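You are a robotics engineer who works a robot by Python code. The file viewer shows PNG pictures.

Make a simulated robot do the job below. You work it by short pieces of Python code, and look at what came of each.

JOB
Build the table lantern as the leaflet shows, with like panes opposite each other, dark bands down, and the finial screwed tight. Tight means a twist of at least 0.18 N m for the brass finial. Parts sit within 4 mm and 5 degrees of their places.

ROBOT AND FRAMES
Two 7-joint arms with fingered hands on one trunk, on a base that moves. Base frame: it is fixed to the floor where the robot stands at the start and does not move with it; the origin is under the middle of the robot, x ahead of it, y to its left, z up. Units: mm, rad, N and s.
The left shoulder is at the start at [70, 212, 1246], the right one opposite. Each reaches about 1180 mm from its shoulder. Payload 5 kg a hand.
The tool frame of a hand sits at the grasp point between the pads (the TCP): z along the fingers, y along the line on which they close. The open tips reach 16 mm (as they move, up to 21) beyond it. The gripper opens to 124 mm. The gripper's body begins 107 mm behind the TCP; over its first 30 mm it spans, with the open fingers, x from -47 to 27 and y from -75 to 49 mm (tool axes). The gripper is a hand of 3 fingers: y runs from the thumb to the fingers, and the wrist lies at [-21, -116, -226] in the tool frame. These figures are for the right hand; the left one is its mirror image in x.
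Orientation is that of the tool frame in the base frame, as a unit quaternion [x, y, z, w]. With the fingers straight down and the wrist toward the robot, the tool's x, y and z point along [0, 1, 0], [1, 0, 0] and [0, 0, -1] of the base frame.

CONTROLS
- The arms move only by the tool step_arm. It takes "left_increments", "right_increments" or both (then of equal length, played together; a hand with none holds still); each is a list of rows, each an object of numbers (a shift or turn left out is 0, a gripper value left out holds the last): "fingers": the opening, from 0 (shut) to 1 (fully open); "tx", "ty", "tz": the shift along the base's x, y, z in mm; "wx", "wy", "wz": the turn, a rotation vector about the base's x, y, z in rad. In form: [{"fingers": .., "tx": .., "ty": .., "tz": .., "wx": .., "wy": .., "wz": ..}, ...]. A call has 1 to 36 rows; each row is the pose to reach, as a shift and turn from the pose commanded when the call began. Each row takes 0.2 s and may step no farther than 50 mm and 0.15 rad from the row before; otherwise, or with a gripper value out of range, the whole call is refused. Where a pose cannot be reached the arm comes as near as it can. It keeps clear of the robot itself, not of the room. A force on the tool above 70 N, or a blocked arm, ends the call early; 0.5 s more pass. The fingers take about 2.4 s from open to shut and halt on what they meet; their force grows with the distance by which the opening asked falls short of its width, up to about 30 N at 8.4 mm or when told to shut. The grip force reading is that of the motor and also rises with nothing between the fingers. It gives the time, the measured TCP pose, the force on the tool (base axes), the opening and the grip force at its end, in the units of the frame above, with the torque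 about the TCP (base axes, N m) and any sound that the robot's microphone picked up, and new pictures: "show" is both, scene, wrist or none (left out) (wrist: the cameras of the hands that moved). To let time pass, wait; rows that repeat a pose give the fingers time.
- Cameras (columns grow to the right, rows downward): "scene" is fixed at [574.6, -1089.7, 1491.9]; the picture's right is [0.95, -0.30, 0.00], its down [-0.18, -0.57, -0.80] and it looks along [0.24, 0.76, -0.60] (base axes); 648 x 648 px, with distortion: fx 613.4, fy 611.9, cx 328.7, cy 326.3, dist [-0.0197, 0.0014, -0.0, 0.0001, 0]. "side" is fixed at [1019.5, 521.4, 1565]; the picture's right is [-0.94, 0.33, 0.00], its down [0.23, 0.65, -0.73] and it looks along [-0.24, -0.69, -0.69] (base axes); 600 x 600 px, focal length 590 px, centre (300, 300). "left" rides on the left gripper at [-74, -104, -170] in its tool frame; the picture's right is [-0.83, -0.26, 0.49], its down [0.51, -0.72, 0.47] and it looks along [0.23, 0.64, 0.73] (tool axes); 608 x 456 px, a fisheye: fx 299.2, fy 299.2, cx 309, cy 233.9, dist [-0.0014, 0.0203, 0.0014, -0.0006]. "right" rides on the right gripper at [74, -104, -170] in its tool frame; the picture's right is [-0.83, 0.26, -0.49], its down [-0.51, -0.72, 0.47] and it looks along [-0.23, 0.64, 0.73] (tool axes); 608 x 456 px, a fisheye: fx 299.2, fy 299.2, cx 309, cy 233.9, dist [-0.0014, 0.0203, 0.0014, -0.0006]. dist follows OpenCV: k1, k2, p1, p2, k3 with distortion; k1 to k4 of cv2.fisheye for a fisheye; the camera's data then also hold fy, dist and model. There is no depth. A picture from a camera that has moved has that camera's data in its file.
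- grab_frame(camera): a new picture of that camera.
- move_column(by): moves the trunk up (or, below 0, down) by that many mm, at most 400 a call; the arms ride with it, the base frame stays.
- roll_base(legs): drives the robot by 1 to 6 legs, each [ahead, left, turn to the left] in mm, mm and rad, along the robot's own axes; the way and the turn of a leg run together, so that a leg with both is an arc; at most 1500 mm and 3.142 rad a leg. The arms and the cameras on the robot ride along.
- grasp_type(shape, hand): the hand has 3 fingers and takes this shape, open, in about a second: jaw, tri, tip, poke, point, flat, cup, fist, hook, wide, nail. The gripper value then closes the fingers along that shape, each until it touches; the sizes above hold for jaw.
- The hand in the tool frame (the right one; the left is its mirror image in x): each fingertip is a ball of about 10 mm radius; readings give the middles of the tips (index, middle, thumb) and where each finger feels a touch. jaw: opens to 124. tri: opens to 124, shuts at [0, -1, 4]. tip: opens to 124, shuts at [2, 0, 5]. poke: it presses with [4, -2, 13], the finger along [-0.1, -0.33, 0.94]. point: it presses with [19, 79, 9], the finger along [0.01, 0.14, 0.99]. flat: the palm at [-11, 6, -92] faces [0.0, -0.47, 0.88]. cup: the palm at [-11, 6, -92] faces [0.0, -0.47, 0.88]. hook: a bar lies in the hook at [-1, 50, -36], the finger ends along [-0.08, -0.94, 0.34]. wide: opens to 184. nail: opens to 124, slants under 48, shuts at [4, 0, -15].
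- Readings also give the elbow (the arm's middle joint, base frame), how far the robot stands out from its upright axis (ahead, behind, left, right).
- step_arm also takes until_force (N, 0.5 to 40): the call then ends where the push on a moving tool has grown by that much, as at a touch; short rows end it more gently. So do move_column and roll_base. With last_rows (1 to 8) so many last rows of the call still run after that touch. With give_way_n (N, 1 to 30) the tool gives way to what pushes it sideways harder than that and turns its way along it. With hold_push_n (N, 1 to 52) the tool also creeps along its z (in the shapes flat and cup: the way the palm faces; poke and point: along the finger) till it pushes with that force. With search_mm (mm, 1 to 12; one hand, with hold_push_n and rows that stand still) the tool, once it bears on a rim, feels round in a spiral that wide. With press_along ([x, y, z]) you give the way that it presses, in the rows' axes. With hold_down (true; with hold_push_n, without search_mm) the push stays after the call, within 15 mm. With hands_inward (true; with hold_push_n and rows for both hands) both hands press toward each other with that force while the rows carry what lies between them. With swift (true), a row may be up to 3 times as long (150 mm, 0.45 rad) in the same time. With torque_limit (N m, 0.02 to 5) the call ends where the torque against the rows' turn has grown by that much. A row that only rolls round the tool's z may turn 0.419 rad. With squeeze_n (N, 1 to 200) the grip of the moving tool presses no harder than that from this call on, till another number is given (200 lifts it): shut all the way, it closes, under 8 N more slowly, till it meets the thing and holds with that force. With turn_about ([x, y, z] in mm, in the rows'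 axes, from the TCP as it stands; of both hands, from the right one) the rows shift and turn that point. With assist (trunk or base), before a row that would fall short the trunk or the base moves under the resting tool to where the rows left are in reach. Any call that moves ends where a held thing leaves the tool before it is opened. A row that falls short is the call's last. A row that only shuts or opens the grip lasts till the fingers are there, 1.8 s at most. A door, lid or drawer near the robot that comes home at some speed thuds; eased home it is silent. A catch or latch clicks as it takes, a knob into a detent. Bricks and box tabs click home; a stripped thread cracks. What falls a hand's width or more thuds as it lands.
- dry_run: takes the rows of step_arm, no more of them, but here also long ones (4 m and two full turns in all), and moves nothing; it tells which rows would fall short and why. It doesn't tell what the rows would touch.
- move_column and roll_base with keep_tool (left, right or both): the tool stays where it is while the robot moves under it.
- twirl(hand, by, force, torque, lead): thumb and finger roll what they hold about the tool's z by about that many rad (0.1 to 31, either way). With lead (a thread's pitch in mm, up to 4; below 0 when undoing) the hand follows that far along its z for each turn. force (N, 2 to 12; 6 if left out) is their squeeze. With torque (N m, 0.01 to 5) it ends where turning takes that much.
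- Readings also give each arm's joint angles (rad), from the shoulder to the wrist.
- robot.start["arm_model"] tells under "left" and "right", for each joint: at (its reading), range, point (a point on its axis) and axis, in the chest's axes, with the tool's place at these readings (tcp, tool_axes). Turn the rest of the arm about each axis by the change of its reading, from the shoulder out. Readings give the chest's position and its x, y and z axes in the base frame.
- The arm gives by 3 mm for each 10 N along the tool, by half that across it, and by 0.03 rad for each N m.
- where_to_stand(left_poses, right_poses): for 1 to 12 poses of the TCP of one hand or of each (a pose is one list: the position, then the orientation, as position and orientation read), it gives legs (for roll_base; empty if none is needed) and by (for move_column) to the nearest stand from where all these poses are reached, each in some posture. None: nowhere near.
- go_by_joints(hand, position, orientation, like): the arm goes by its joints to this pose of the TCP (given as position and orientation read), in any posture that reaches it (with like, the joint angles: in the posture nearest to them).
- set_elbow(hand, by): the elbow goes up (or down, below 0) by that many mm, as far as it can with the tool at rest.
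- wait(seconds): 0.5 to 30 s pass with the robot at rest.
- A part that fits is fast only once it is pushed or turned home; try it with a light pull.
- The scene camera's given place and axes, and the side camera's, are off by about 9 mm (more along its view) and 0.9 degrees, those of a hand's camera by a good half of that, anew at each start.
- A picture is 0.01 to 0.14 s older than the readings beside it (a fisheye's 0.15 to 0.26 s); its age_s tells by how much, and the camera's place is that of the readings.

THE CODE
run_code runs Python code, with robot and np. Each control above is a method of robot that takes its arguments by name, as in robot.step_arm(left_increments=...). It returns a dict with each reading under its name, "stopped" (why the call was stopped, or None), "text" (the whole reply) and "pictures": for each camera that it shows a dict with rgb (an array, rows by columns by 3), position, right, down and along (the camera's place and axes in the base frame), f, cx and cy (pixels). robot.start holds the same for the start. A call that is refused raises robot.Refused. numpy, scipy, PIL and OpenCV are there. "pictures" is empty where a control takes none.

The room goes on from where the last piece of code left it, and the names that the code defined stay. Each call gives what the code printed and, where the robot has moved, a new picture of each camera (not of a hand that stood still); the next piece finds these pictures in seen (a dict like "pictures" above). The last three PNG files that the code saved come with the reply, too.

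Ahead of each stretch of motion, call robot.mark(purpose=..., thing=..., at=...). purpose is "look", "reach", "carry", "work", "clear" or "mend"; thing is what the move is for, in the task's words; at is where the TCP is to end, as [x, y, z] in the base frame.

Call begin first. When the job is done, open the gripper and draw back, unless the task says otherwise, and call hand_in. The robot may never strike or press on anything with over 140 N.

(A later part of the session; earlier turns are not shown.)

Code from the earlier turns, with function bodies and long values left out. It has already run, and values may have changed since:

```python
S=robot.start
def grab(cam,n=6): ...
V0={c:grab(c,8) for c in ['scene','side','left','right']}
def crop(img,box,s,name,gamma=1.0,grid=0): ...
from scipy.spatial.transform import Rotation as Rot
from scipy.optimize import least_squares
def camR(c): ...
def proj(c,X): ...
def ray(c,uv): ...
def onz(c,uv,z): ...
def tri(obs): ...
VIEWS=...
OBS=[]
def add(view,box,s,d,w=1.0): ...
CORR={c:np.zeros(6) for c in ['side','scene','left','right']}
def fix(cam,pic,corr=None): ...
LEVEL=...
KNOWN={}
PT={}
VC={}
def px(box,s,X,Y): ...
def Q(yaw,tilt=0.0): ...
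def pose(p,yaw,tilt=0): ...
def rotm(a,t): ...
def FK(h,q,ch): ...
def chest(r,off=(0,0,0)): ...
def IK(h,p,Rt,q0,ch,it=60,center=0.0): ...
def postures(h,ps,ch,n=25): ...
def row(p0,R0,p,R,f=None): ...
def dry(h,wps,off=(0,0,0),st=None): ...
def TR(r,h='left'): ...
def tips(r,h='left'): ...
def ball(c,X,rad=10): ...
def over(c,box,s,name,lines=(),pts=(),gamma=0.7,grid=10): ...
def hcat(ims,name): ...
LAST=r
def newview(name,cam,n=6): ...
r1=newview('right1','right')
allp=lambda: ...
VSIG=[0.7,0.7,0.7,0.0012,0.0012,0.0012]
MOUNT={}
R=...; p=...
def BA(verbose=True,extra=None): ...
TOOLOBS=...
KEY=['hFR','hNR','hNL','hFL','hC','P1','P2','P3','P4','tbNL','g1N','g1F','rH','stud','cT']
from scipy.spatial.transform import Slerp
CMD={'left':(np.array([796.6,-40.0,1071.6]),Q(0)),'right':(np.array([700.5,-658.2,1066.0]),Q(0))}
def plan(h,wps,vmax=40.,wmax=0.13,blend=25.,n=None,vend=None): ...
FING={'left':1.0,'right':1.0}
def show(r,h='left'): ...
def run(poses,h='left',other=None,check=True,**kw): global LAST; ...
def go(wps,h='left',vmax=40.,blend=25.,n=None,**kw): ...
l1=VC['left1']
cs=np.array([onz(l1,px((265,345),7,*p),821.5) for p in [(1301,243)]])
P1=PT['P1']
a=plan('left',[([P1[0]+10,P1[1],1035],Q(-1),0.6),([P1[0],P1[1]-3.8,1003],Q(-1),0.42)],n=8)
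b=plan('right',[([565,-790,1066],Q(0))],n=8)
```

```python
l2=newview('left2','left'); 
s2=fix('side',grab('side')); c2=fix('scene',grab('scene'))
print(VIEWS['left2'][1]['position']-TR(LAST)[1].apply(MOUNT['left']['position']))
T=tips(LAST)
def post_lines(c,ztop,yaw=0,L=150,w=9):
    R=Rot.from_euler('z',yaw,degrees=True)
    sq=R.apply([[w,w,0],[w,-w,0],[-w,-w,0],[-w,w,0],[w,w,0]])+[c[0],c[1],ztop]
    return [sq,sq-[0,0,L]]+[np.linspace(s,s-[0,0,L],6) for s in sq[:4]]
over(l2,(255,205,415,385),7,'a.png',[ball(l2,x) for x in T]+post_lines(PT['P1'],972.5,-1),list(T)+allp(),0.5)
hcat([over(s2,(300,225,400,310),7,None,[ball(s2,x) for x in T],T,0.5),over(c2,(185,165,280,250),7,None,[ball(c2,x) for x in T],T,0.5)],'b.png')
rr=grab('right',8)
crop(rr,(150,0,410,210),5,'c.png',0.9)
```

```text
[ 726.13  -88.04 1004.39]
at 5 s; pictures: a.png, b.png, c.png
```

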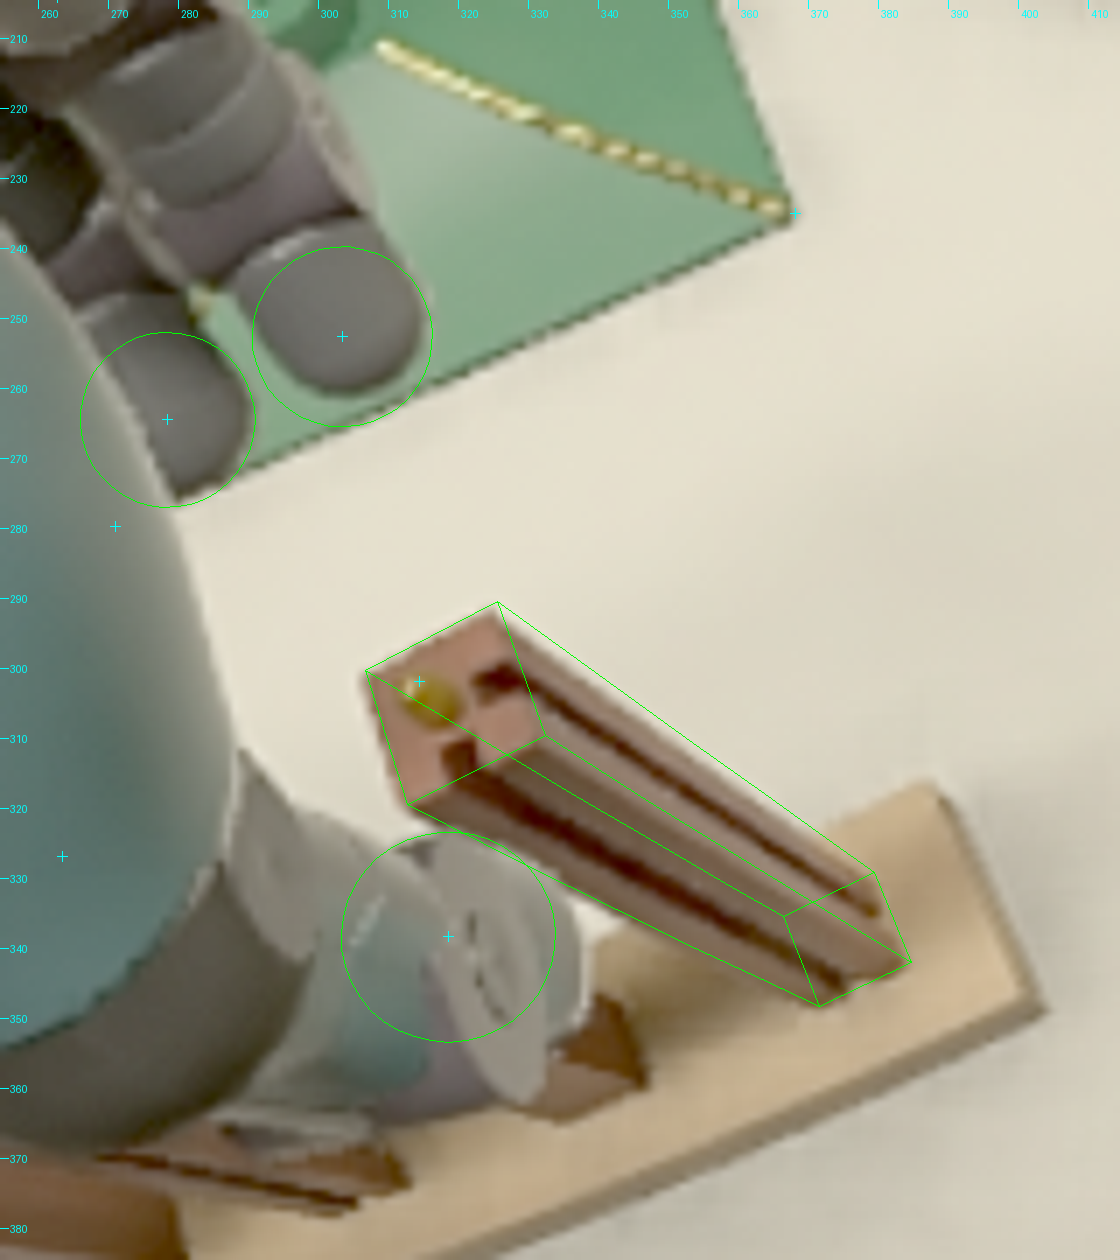

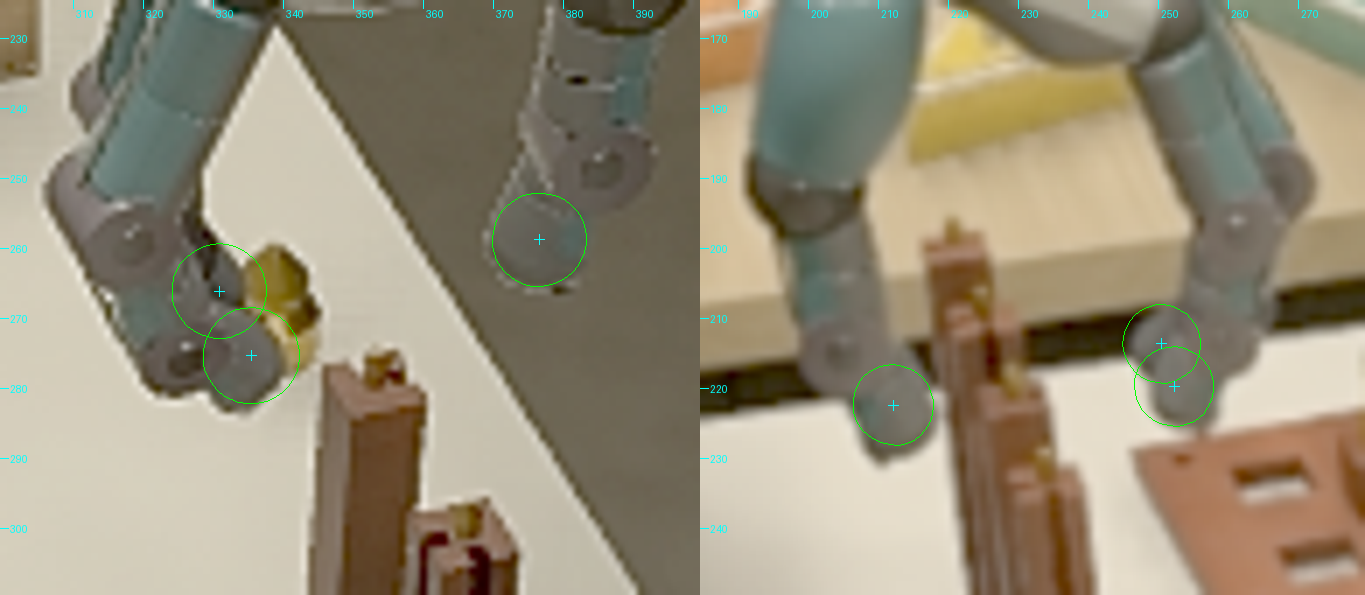

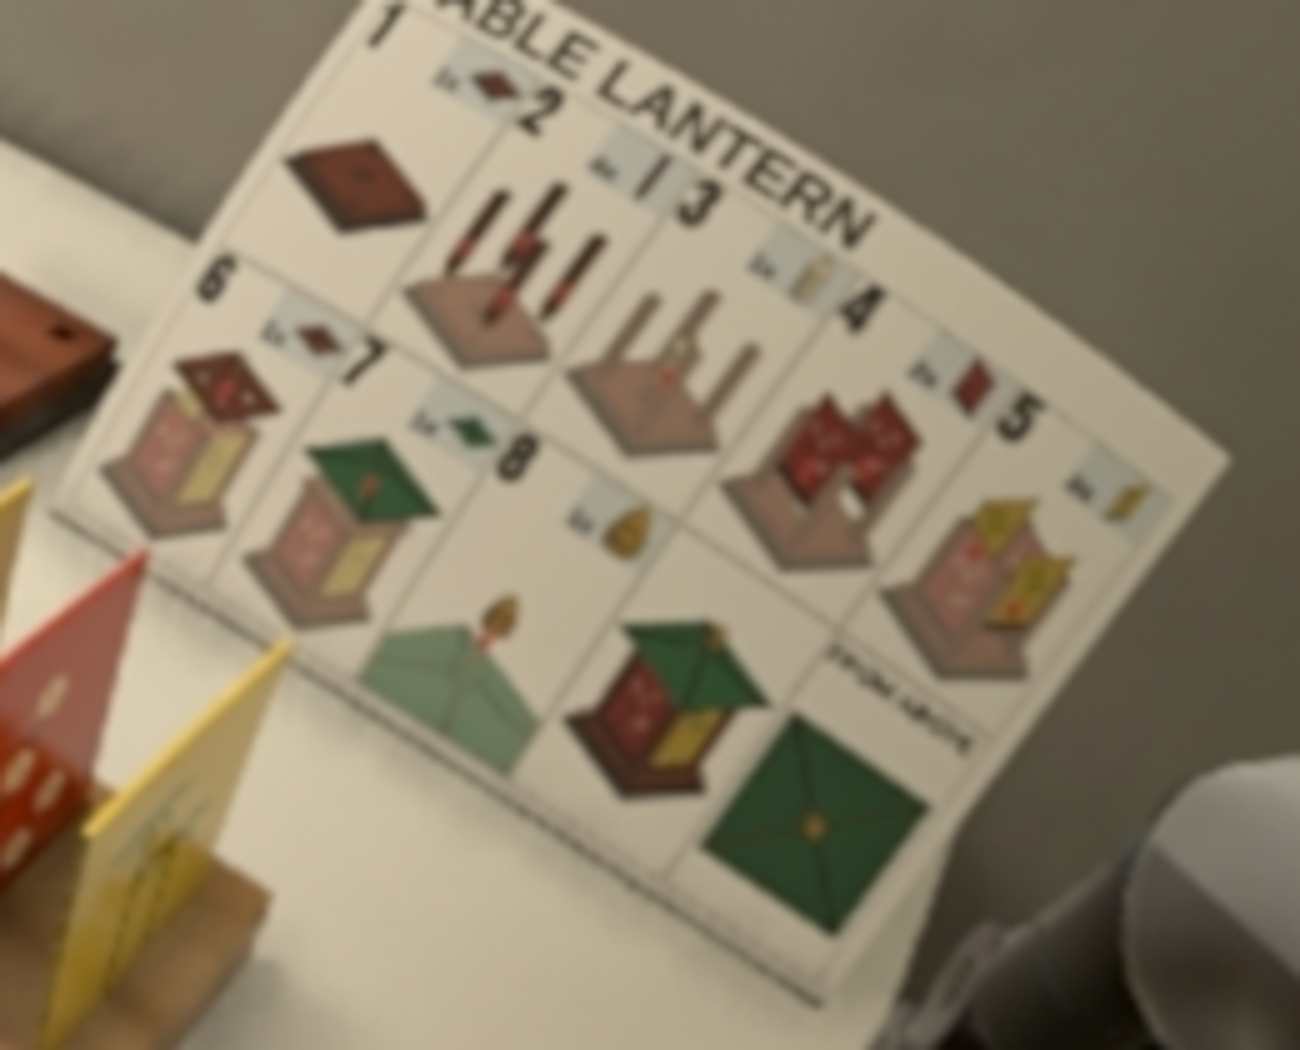

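```python
def hold(h,f,n=2): return [(CMD[h][0],CMD[h][1],f)]*n
g=[726.6,-89.9,949]
robot.mark(purpose='reach',thing='first post',at=g)
a=plan('left',[(g,Q(-1),0.3)],vmax=25)
a+=[(a[-1][0],a[-1][1],0.0)]*2
r=run(a,squeeze_n=15)
```

```text
t 7.6 stopped: None | pos [727.3 -88.7 950. ] cmd [726.6 -89.9 949. ] rot err [-0.24  0.08 -0.13] 
   F [-0.2, -1.8, 0.2] T [-0.01, -0.01, -0.11] open 11.7 grip 11.7 tips [[-8.7, 10.9, 3.9], [15.1, 14.5, 4.9], [-0.3, -18.0, 2.8]] q [1.45, 0.73, -1.124, 2.346, 0.625, -1.747, 1.292] elbow [533.8, 352.4, 1047.3]
   >> left_mean force: [0.02, -0.45, 0.26]
   >> left_touch: [[-0.9, 9.2, 3.8], [14.1, 7.1, 5.2], [1.4, -10.9, 3.5]]
   >> left joints allow a turn about the tool's z of: [4.363, -1.396]
at 8 s; pictures: scene, left, side
```

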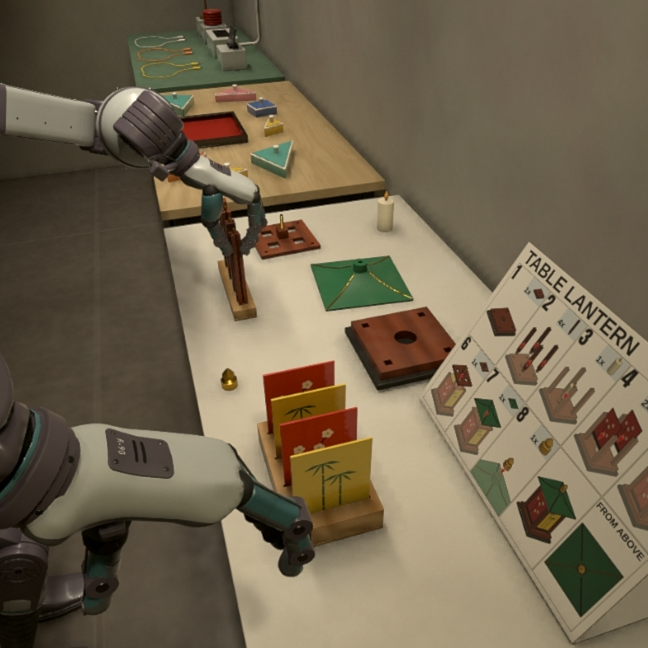

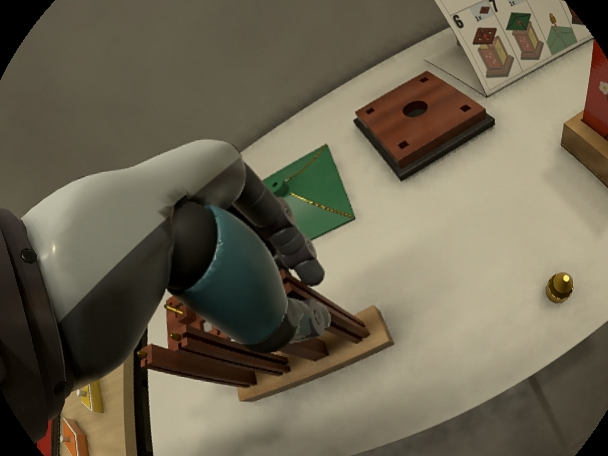

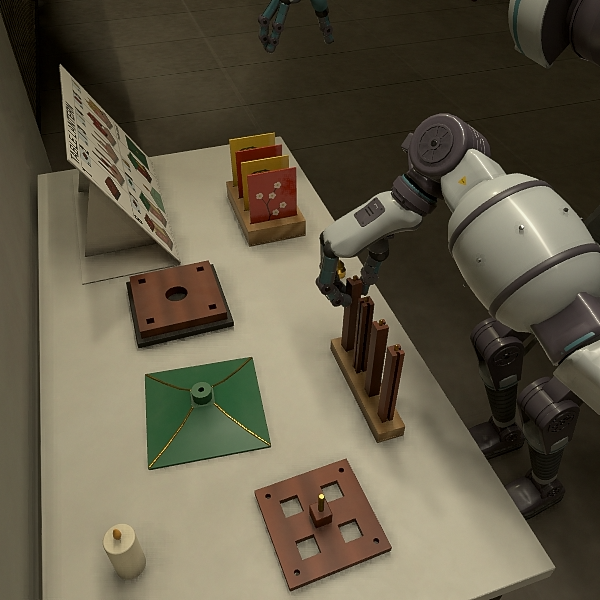

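```python
l3=newview('left3','left'); s3=fix('side',grab('side')); c3=fix('scene',grab('scene'))
T=tips(LAST); PL=post_lines(PT['P1'],972.5,-1)
print(VIEWS['left3'][1]['position']-TR(LAST)[1].apply(MOUNT['left']['position']))
over(l3,(255,235,405,365),8,'a.png',[ball(l3,x,8) for x in T]+PL,list(T),0.5)
hcat([over(s3,(310,255,390,365),8,None,PL,T,0.5),over(c3,(200,205,280,320),8,None,PL,T,0.5)],'b.png')
```

```text
[727.6  -89.6  950.04]
at 8 s; pictures: a.png, b.png
```

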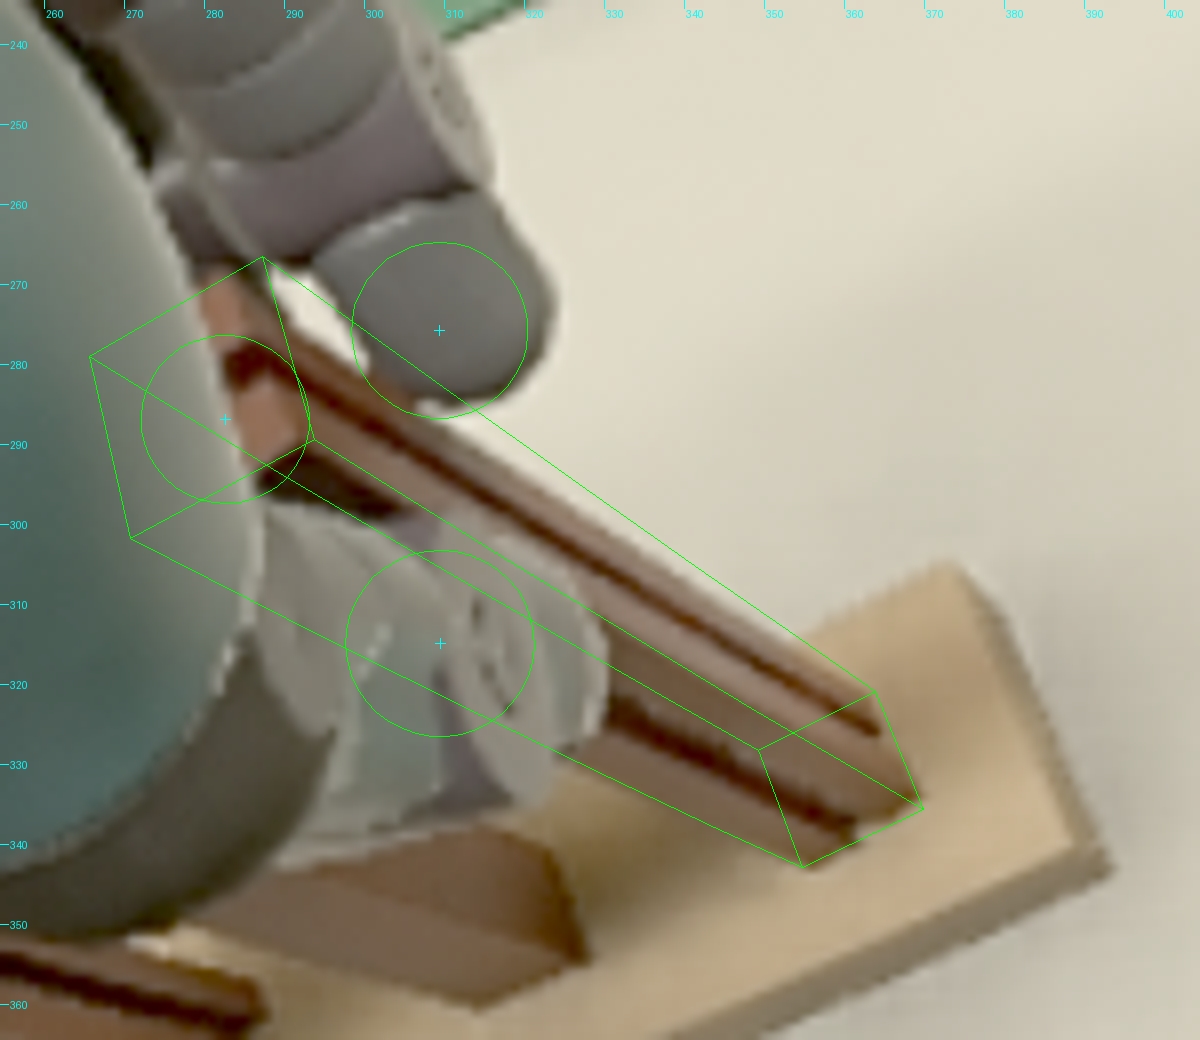

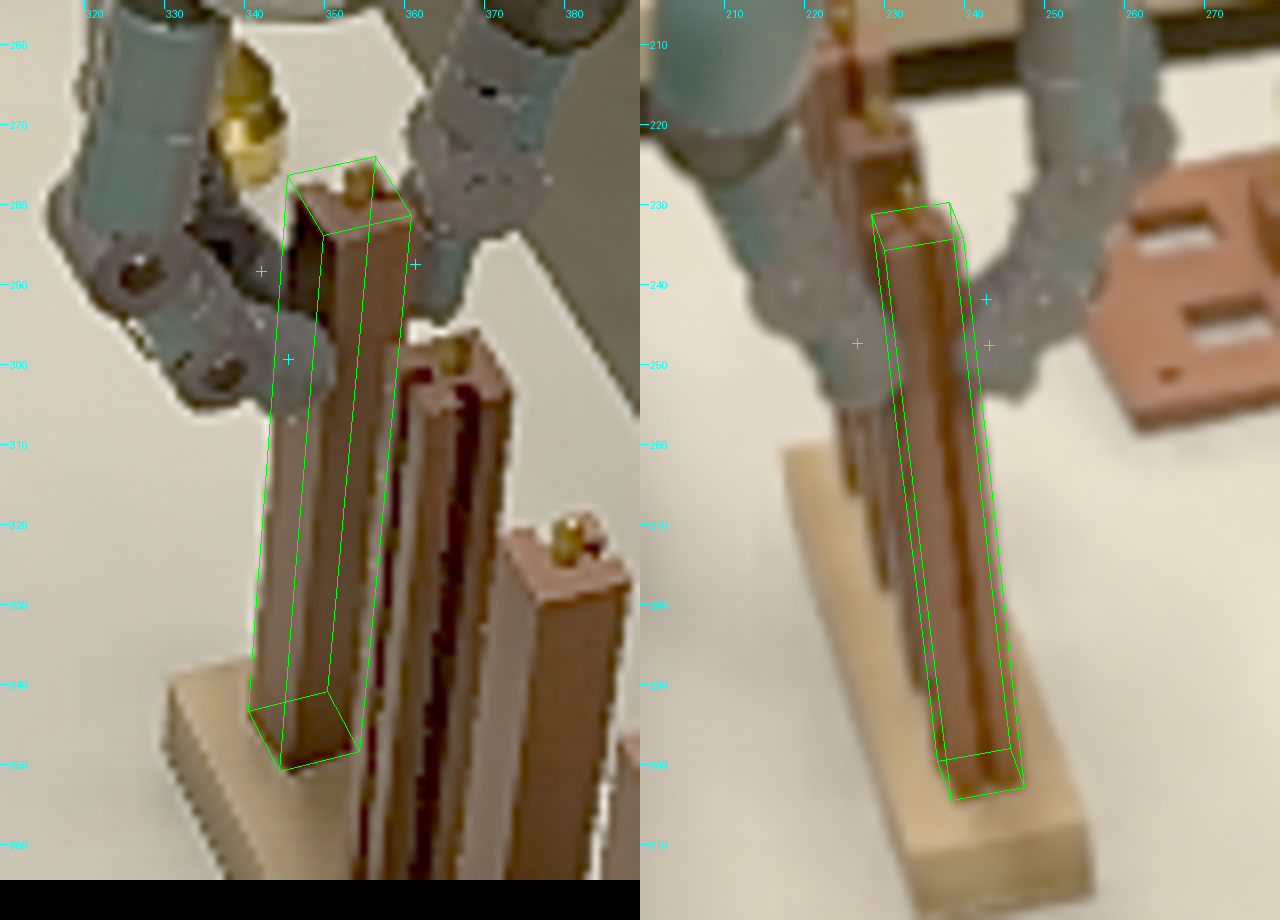

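```python
robot.mark(purpose='mend',thing='first post',at=[726.6,-85,990])
a=hold('left',0.45,1)
FING['left']=0.45
a+=plan('left',[([726.6,-85,990],Q(-1),0.6)],vmax=25)
FING['left']=0.0
r=run(a)
r=robot.grasp_type(shape='tip',hand='left'); LAST=r; FING['left']=1.0; show(r)
```

```text
t 10.5 stopped: None | pos [726.6 -86.  989.8] cmd [726.6 -85.  990. ] rot err [-0.32  0.    0.03] 
   F [-0.5, -0.5, 0.1] T [0.03, -0.02, 0.04] open 72.3 grip 0.0 tips [[-9.0, 45.9, 5.2], [15.0, 46.9, 5.0], [-0.4, -47.3, 3.0]] q [1.504, 0.724, -1.079, 2.361, 0.707, -1.799, 1.29] elbow [546.4, 349.7, 1068.0]
   >> left joints allow a turn about the tool's z of: [4.363, -1.396]
t 11.4 stopped: None | pos [726.7 -86.  989.8] cmd [726.6 -85.  990. ] rot err [-0.32  0.    0.03] 
   F [0.8, 0.5, 0.0] T [0.0, 0.0, 0.01] open 111.7 grip 0.0 tips [[-1.4, 71.1, 2.9], [12.9, -3.7, -52.8], [-0.1, -72.1, 1.6]] q [1.504, 0.724, -1.08, 2.361, 0.707, -1.799, 1.29] elbow [546.4, 349.7, 1068.0]
at 11 s; pictures: scene, left, side
```

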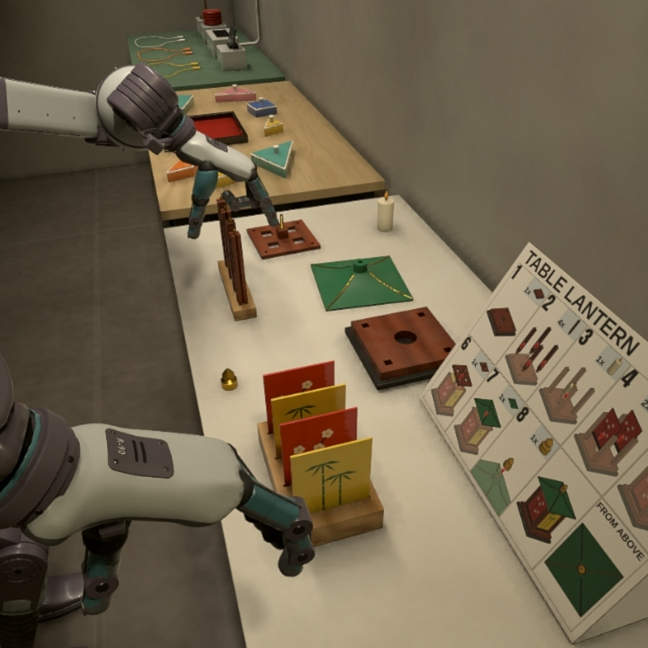

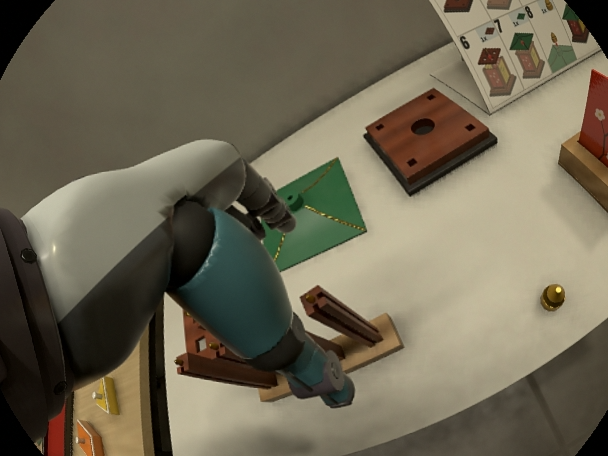

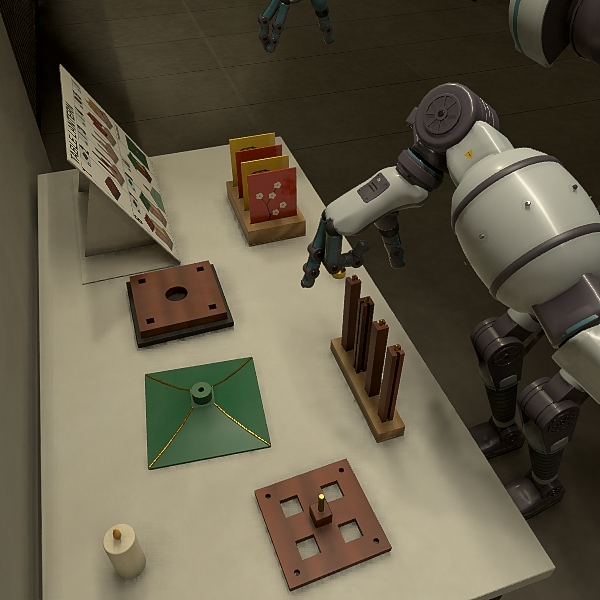

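```python
l4=newview('left4','left'); s4=fix('side',grab('side')); c4=fix('scene',grab('scene'))
print(VIEWS['left4'][1]['position']-TR(LAST)[1].apply(MOUNT['left']['position']))
from scipy.ndimage import map_coordinates
def samp(img,uv):
    return np.stack([map_coordinates(img[...,k],[uv[...,1],uv[...,0]],order=1,mode='nearest') for k in range(3)],-1)
def blob(c,X,rad,dark=True):
    """centre of a dark spot near the projection of X (rad in px)"""
    u=proj(c,X)[0]; g=c['f32'][...,0]
    for it in range(3):
        x0,y0=int(round(u[0])),int(round(u[1])); R=int(np.ceil(rad))+2
        yy,xx=np.mgrid[y0-R:y0+R+1,x0-R:x0+R+1]; w=g[yy,xx]; d=np.hypot(xx-u[0],yy-u[1])
        ring=(d>rad)&(d<=rad+1.5); A=np.c_[np.ones(ring.sum()),xx[ring]-u[0],yy[ring]-u[1]]
        k=np.linalg.lstsq(A,w[ring],rcond=None)[0]; bg=k[0]+k[1]*(xx-u[0])+k[2]*(yy-u[1])
        lo=w[d<=rad].min(); m=np.clip(((bg-w)/(bg-lo)-0.15)/0.6,0,1)*(d<=rad)
        u=np.array([(m*xx).sum(),(m*yy).sum()])/m.sum()
    return u
def addholes(v,keys=('hFR','hNR','hNL','hFL'),store=True):
    c=VC[v]
    for k in keys:
        dist=np.linalg.norm(PT[k]-c['position']); rad=11*c['f']/dist+1.0
        u=blob(c,PT[k],rad); print(v,k,u-proj(c,PT[k])[0])
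        if store:
            OBS[:]=[o for o in OBS if not(o[0]==v and o[1]==k)]; OBS.append((v,k,u,2.0))
for v in ['side0','left0','left1','left2','left3','left4','right0','right1']: addholes(v)
addholes('scene0',('hNR','hNL','hFL'))
over(l4,(285,270,415,365),9,'a.png',post_lines(PT['P1'],972.5,-1),[],0.5)
hcat([over(s4,(310,255,390,365),8,None,PL,[],0.5),over(c4,(200,205,280,320),8,None,PL,[],0.5)],'b.png')
```

```text
[727.53 -85.04 989.69]
side0 hFR [-0.31 -0.54]
side0 hNR [-0.11 -1.  ]
side0 hNL [-0.03 -0.14]
side0 hFL [0.   0.05]
left0 hFR [ 0.02 -1.86]
left0 hNR [0.25 0.01]
left0 hNL [0.09 0.  ]
left0 hFL [-0.79 -1.34]
left1 hFR [0.14 0.01]
left1 hNR [0.26 0.04]
left1 hNL [ 0.12 -0.01]
left1 hFL [0.03 0.06]
left2 hFR [-0.93 -2.15]
left2 hNR [-0.12 -0.47]
left2 hNL [-0.42 -0.33]
left2 hFL [-1.69 -2.1 ]
left3 hFR [-0.49 -2.51]
left3 hNR [ 0.56 -0.78]
left3 hNL [ 0.29 -0.78]
left3 hFL [-0.63 -2.44]
left4 hFR [-1.71 -1.56]
left4 hNR [-0.9   0.17]
left4 hNL [-1.11  0.39]
left4 hFL [-1.97 -1.31]
right0 hFR [ 1.14 -0.89]
right0 hNR [ 0.11 -0.06]
right0 hNL [-0.14 -0.13]
right0 hFL [ 0.58 -1.36]
right1 hFR [ 1.   -1.13]
right1 hNR [0.05 0.07]
right1 hNL [-0.15 -0.05]
right1 hFL [ 0.26 -1.82]
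scene0 hNR [-0.06  0.03]
scene0 hNL [-0.48 -1.41]
scene0 hFL [ 0.19 -1.83]
at 17 s; pictures: a.png, b.png
```

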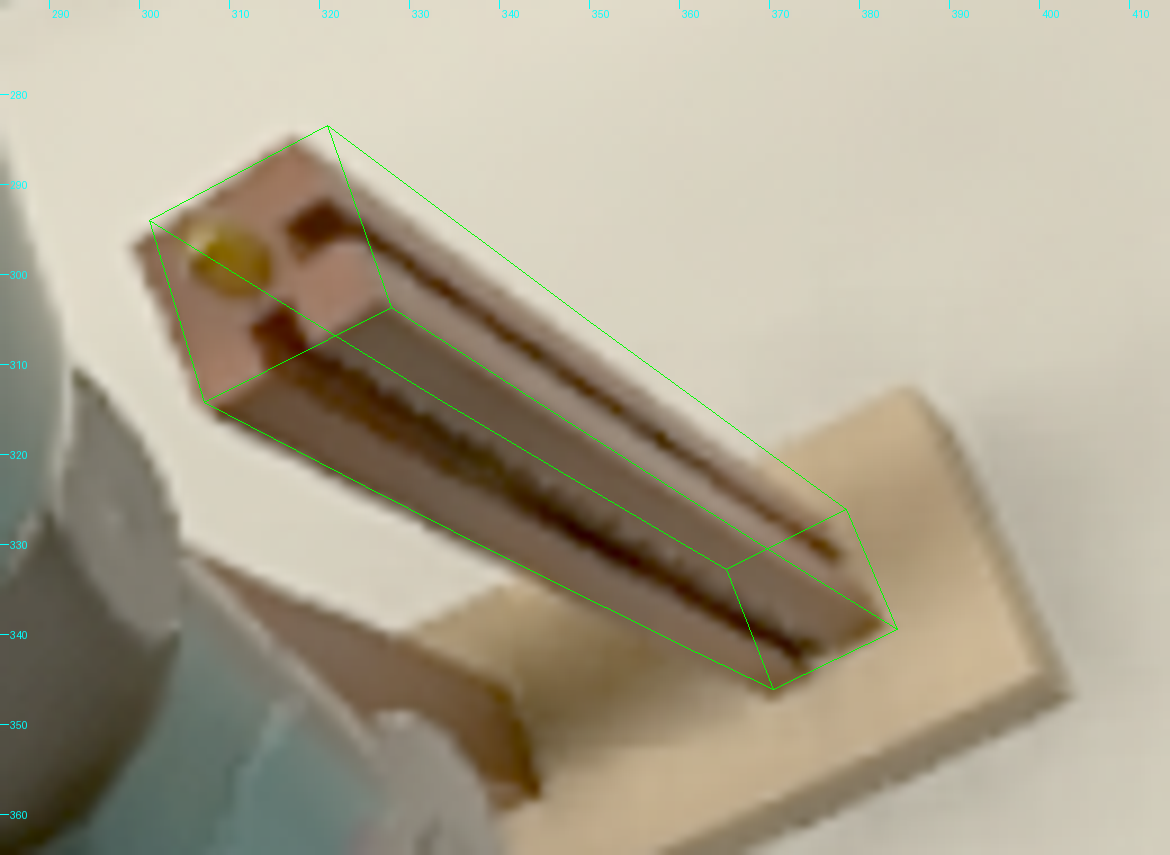

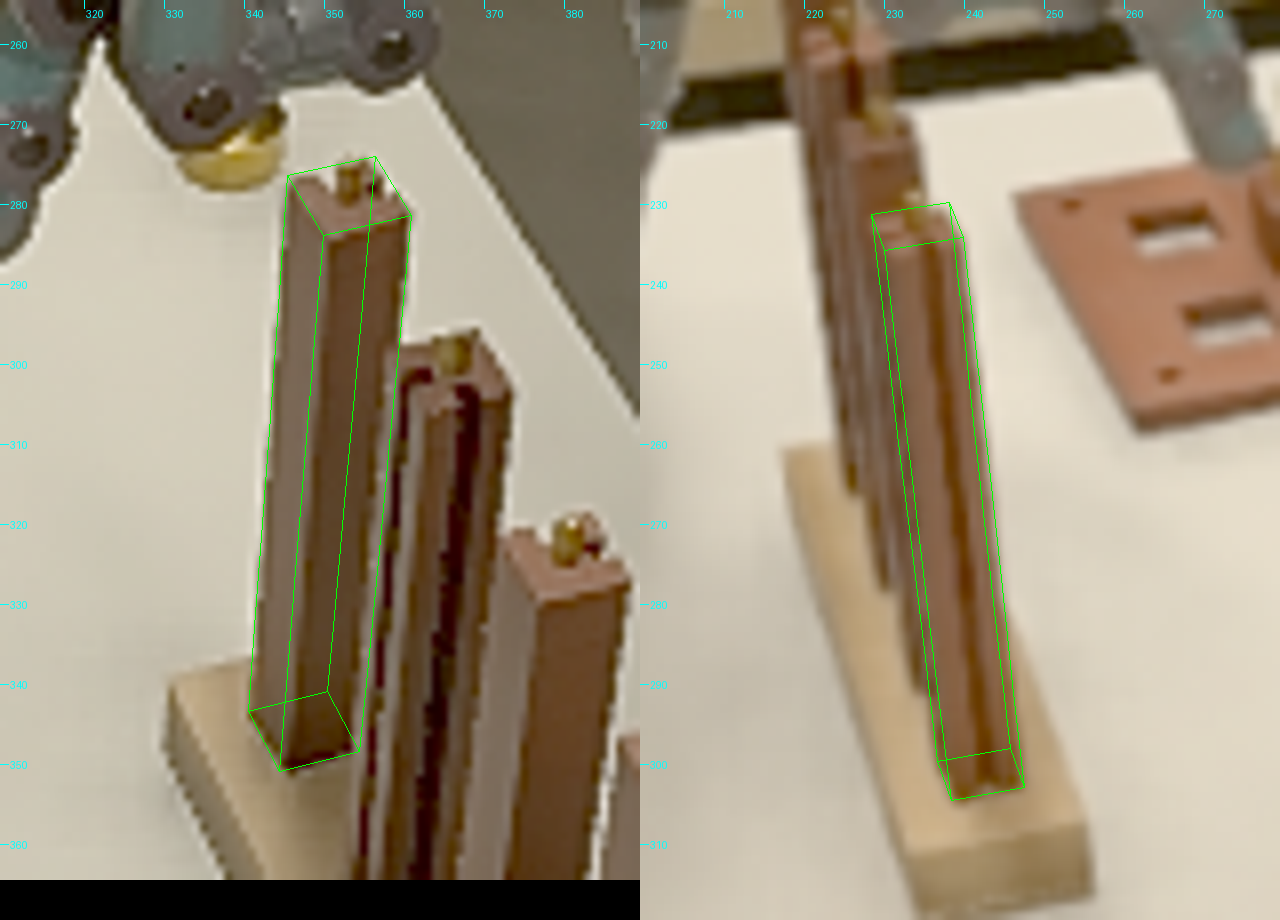

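```python
def blob(c,X,half=12.,ch=0):
    X=np.array(X,float); g=np.arange(-half,half+.01,0.4); xx,yy=np.meshgrid(g,g)
    for it in range(3):
        Pp=np.c_[xx.ravel()+X[0],yy.ravel()+X[1],np.full(xx.size,X[2])]
        w=samp(c['f32'],proj(c,Pp))[:,ch].reshape(xx.shape)
        ring=np.maximum(abs(xx),abs(yy))>half-1.3
        bg=np.median(w[ring]); lo=np.percentile(w,4)
        m=np.clip(((bg-w)/(bg-lo)-0.2)/0.6,0,1)
        X[:2]+=np.array([(m*xx).sum(),(m*yy).sum()])/m.sum()
    return X
def addholes(v,keys=('hFR','hNR','hNL','hFL'),store=True,quiet=False):
    c=VC[v]; o=[]
    for k in keys:
        X=blob(c,PT[k]); o.append((k,np.round((X-PT[k])[:2],2).tolist()))
        if store:
            OBS[:]=[o_ for o_ in OBS if not(o_[0]==v and o_[1]==k)]; OBS.append((v,k,proj(c,X)[0],2.0))
    if not quiet: print(v,o)
for v in ['side0','left0','left1','left2','left3','left4','right0','right1']: addholes(v)
addholes('scene0',('hNR','hNL','hFL'))
add('left2',(255,205),7,dict(rNR=(795,211)))
def tipobs(v,r):
    pass
TOOLOBS+=[('left',np.array([-8.2,34.8,4.8]),px((255,205),7,341,322),1.5),('left',np.array([-8.5,10.9,4.3]),px((255,235),8,462,312),1.5)]
def sq(X):
    r=[]
    for a,b in (('hFR','hNR'),('hNR','hNL'),('hNL','hFL'),('hFL','hFR'),('phFR','phNR'),('phNR','phNL'),('phNL','phFL'),('phFL','phFR')):
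        r.append((np.linalg.norm(X[a]-X[b])-110)/0.3)
    r.append((np.linalg.norm(X['hFR']-X['hNL'])-np.linalg.norm(X['hFL']-X['hNR']))/0.1)
    return r
BA(KEY,sq)
cs=np.array([onz(VC['left4'],px((285,270),9,*p),PT['P1'][2]-8) for p in [(129,245),(296,135),(384,300),(219,421)]]); print(cs,cs.mean(0))
def yaw_of(cs):
    c=cs[:,:2]-cs[:,:2].mean(0); z=(c[:,0]+1j*c[:,1])**4; return np.degrees(np.angle(-z.sum())/4)
print(yaw_of(cs))
```

```text
side0 [('hFR', [0.44, -0.21]), ('hNR', [0.03, -0.2]), ('hNL', [-0.1, -0.37]), ('hFL', [0.12, 0.08])]
left0 [('hFR', [0.71, -0.71]), ('hNR', [-0.36, -0.47]), ('hNL', [-0.14, -0.15]), ('hFL', [0.39, -0.14])]
left1 [('hFR', [0.31, -0.43]), ('hNR', [-0.3, -0.34]), ('hNL', [-0.14, -0.2]), ('hFL', [0.21, -0.02])]
left2 [('hFR', [2.47, -0.86]), ('hNR', [1.03, -0.6]), ('hNL', [1.03, 0.15]), ('hFL', [2.3, 0.41])]
left3 [('hFR', [1.98, -2.27]), ('hNR', [0.83, -1.81]), ('hNL', [1.02, -1.15]), ('hFL', [1.68, -1.29])]
left4 [('hFR', [1.26, 1.33]), ('hNR', [0.71, 1.28]), ('hNL', [0.54, 1.64]), ('hFL', [0.8, 1.86])]
right0 [('hFR', [2.34, -0.96]), ('hNR', [0.16, -0.1]), ('hNL', [-0.2, 0.39]), ('hFL', [2.16, 0.17])]
right1 [('hFR', [0.92, -0.88]), ('hNR', [-0.08, -0.2]), ('hNL', [-0.25, 0.24]), ('hFL', [0.4, -0.18])]
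scene0 [('hNR', [-0.15, -0.05]), ('hNL', [-0.24, 0.37]), ('hFL', [0.18, -0.02])]
side [-4.23  4.9   4.44] [-0.16 -0.07  0.14]
scene [ 7.22 -9.94 13.18] [-0.37  0.03 -0.87]
left [-0.88  2.58  0.23] [ 0.16 -0.23  0.15]
right [-0.96 -0.28 -8.1 ] [ 0.   -0.22  0.56]
side0 rms 0.27 [] 
scene0 rms 0.34 [('P4', 1.0)] 
left0 rms 0.37 [] [ 0.45 -0.89  0.14  0.03  0.03  0.01]
right0 rms 0.32 [] [ 0.51  0.08  0.36  0.02  0.01 -0.02]
left1 rms 0.21 [] [-0.51  0.52  0.01  0.   -0.03 -0.04]
right1 rms 0.20 [] [-0.64  0.01 -0.26  0.   -0.    0.01]
left2 rms 0.17 [] [ 0.09  0.04 -0.35 -0.02 -0.03  0.02]
left3 rms 0.04 [] [ 0.06  0.77 -0.11 -0.03  0.   -0.06]
left4 rms 0.06 [] [-0.24 -0.75  0.23  0.04  0.01  0.07]
hC [ 972.67 -300.85  833.55] [1.75 1.19 2.01]
tbNL [ 890.48 -217.4   802.61] [1.73 1.16 2.1 ]
hFR [1027.51 -356.87  833.65] [1.78 1.22 2.02]
rH [978.79 -56.5  850.44] [1.68 1.17 2.02]
cT [1120.01  149.94  873.52] [1.82 1.4  2.07]
stud [872.39 174.52 866.86] [1.71 1.19 2.05]
P4 [728.    64.15 982.9 ] [1.58 1.05 1.94]
P3 [727.27  14.71 982.91] [1.57 1.03 1.94]
P2 [726.66 -35.48 982.93] [1.56 1.01 1.94]
P1 [725.3  -85.13 982.93] [1.56 1.   1.94]
g1N [ 689.54 -457.29  953.36] [1.79 1.16 2.02]
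g1F [ 788.78 -458.58  953.25] [1.82 1.16 2.02]
hNR [ 917.17 -355.41  833.61] [1.74 1.12 2.01]
hNL [ 918.63 -245.35  833.66] [1.67 1.08 2.01]
hFL [1028.84 -246.7   833.61] [1.71 1.2  2.01]
[[733.01 -75.42 974.93]
 [734.48 -92.87 974.93]
 [716.83 -95.09 974.93]
 [714.12 -78.32 974.93]] [724.61 -85.43 974.93]
7.429404323334455
at 17 s; pictures: none, as the robot has not moved
```

```python
g=[725.4,-83.9,959]
robot.mark(purpose='reach',thing='first post',at=g)
a=plan('left',[([725.5,-84,972],Q(4),0.45),(g,Q(5),0.3)],n=7,blend=8)
a+=[(a[-1][0],a[-1][1],0.0)]*2
r=run(a,squeeze_n=15)
```

```text
t 20.7 stopped: None | pos [726.3 -83.9 959.8] cmd [725.4 -83.9 959. ] rot err [-0.07 -0.25 -0.06] 
   F [0.4, -0.6, 0.0] T [0.0, -0.06, 0.01] open 7.2 grip 15.0 tips [[-3.2, 10.0, 5.3], [13.5, -5.0, -67.3], [-1.0, -17.4, 3.2]] q [1.466, 0.71, -1.127, 2.351, 0.618, -1.834, 1.384] elbow [543.2, 343.9, 1052.7]
   >> left_mean force: [0.21, -0.08, 0.0]
   >> left_touch: [[-3.7, 4.1, 5.1], -, [-1.5, -9.5, 0.6]]
   >> left joints allow a turn about the tool's z of: [4.538, -1.222]
at 21 s; pictures: scene, left, side
```

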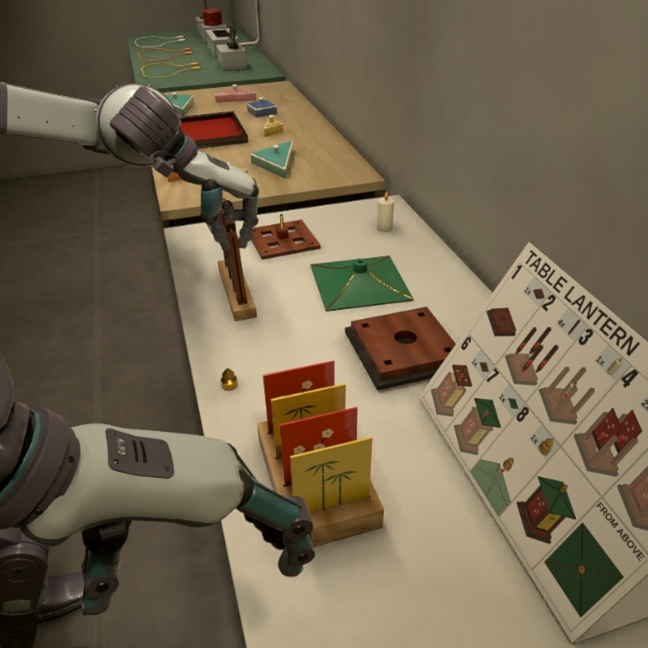

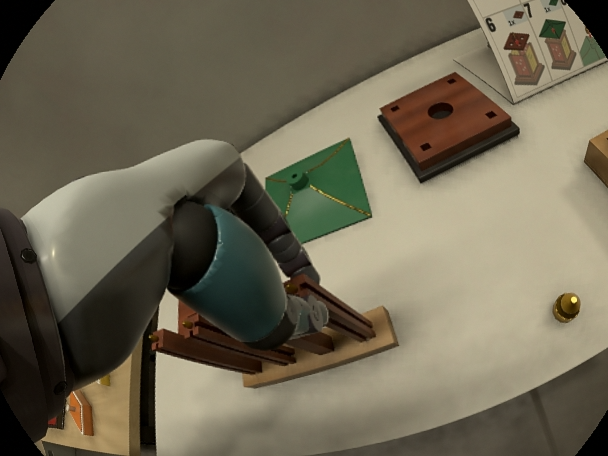

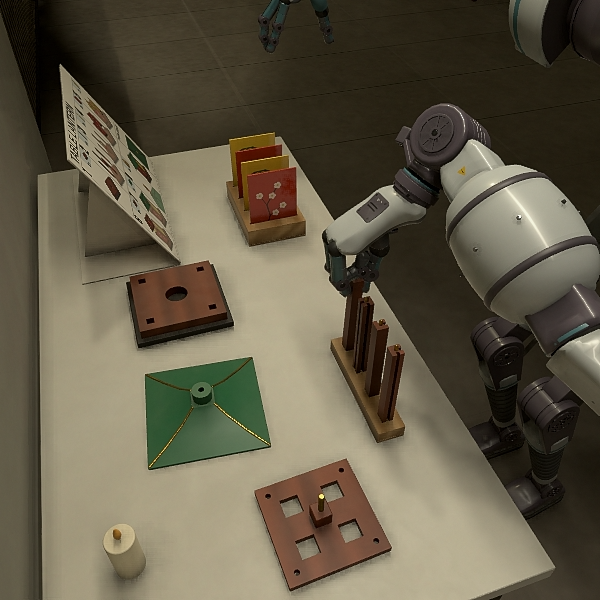

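```python
def chain(h,segs):
    sv=(CMD[h],FING[h]); out=[]
    for wps,kw in segs:
        a=plan(h,wps,**kw); out+=a; CMD[h]=(a[-1][0],a[-1][1]); FING[h]=a[-1][2]
    CMD[h],FING[h]=sv; return out
def lift_then(h,dzs,wps,**kw):
    """a slow straight rise (rows at dzs), flowing into a path"""
    p,R=CMD[h]; a=[(p+[0,0,d],R,FING[h]) for d in dzs]
    sv=CMD[h]; CMD[h]=(a[-1][0],R); b=plan(h,wps,**kw); CMD[h]=sv
    return a+b
H=PT['hFL']
robot.mark(purpose='carry',thing='first post',at=[1032,-245.5,969])
a=lift_then('left',[3,9,18,30],[([724,-84,1020],Q(5)),([H[0]-30,H[1]+15,1020],Q(0)),([H[0]+3,H[1]+1.5,1003],Q(-1))],blend=22)
r=run(a)
```

```text
t 24.6 stopped: None | pos [1030.8 -244.4 1002. ] cmd [1031.84 -245.2  1003.  ] rot err [ 0.    0.16 -0.3 ] 
   F [0.1, 0.3, -0.2] T [0.04, 0.02, -0.04] open 5.9 grip 15.2 tips [[-3.2, 10.3, 5.0], [13.5, -3.8, -70.6], [-0.6, -17.3, 4.2]] q [1.78, 0.239, -1.216, 1.372, 0.717, -1.452, 1.0] elbow [675.4, 134.9, 1139.2]
   >> left_touch: [[-2.6, 4.1, 5.0], -, [-1.9, -8.8, 1.1]]
   >> left joints allow a turn about the tool's z of: [2.094, -1.745]
at 25 s; pictures: scene, left, side
```

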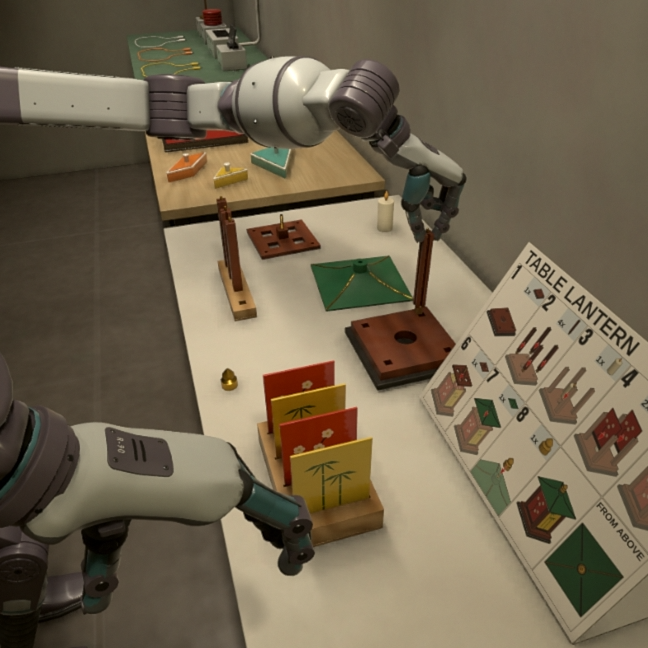

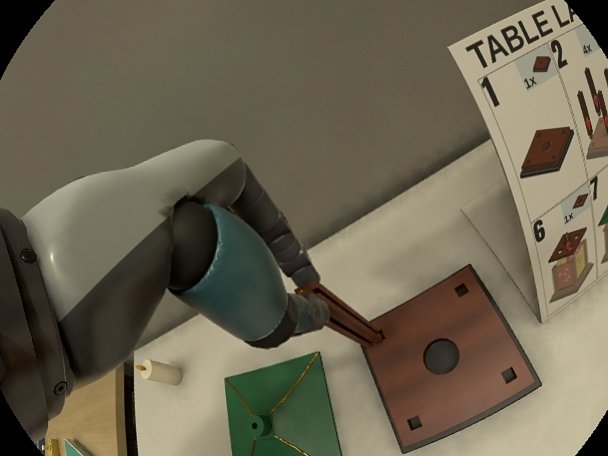

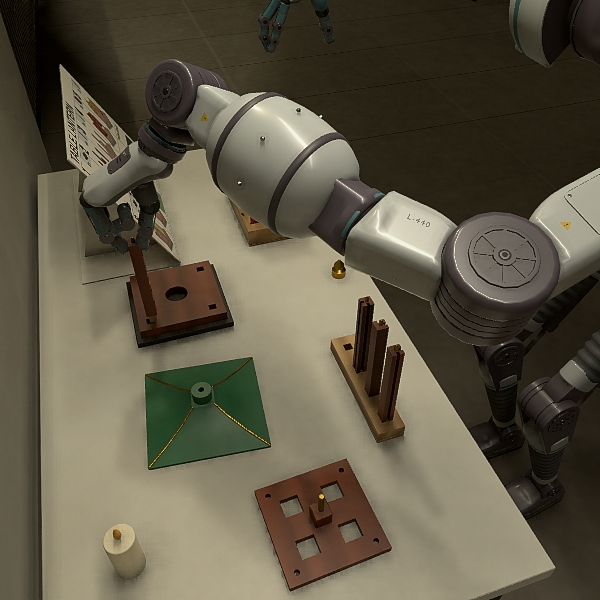

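```python
l5=newview('left5','left'); s5=newview('side5','side'); c5=newview('scene5','scene')
print(VIEWS['left5'][1]['position']-TR(LAST)[1].apply(MOUNT['left']['position']))
addholes('left5',('hFR','hNR','hNL'))
over(l5,(200,250,560,456),3.6,'a.png',[],allp(),0.7)
def sqr(c,w,z=None,yaw=-0.7):
    c=np.array(c,float).copy()
    if z is not None: c[2]=z
    return Rot.from_euler('z',yaw,degrees=True).apply([[w,w,0],[w,-w,0],[-w,-w,0],[-w,w,0],[w,w,0]])+c
HL=[sqr(PT['hFL'],6.5)]
over(l5,(285,270,405,365),10,'b.png',HL,[],0.5)
hcat([over(s5,(115,225,180,335),10,None,HL,[],0.5),over(c5,(395,220,455,330),10,None,HL,[],0.5)],'c.png')
```

```text
[1031.17 -243.07 1003.1 ]
left5 [('hFR', [-0.46, 0.93]), ('hNR', [-1.08, 0.88]), ('hNL', [-0.8, 1.56])]
at 25 s; pictures: a.png, b.png, c.png
```

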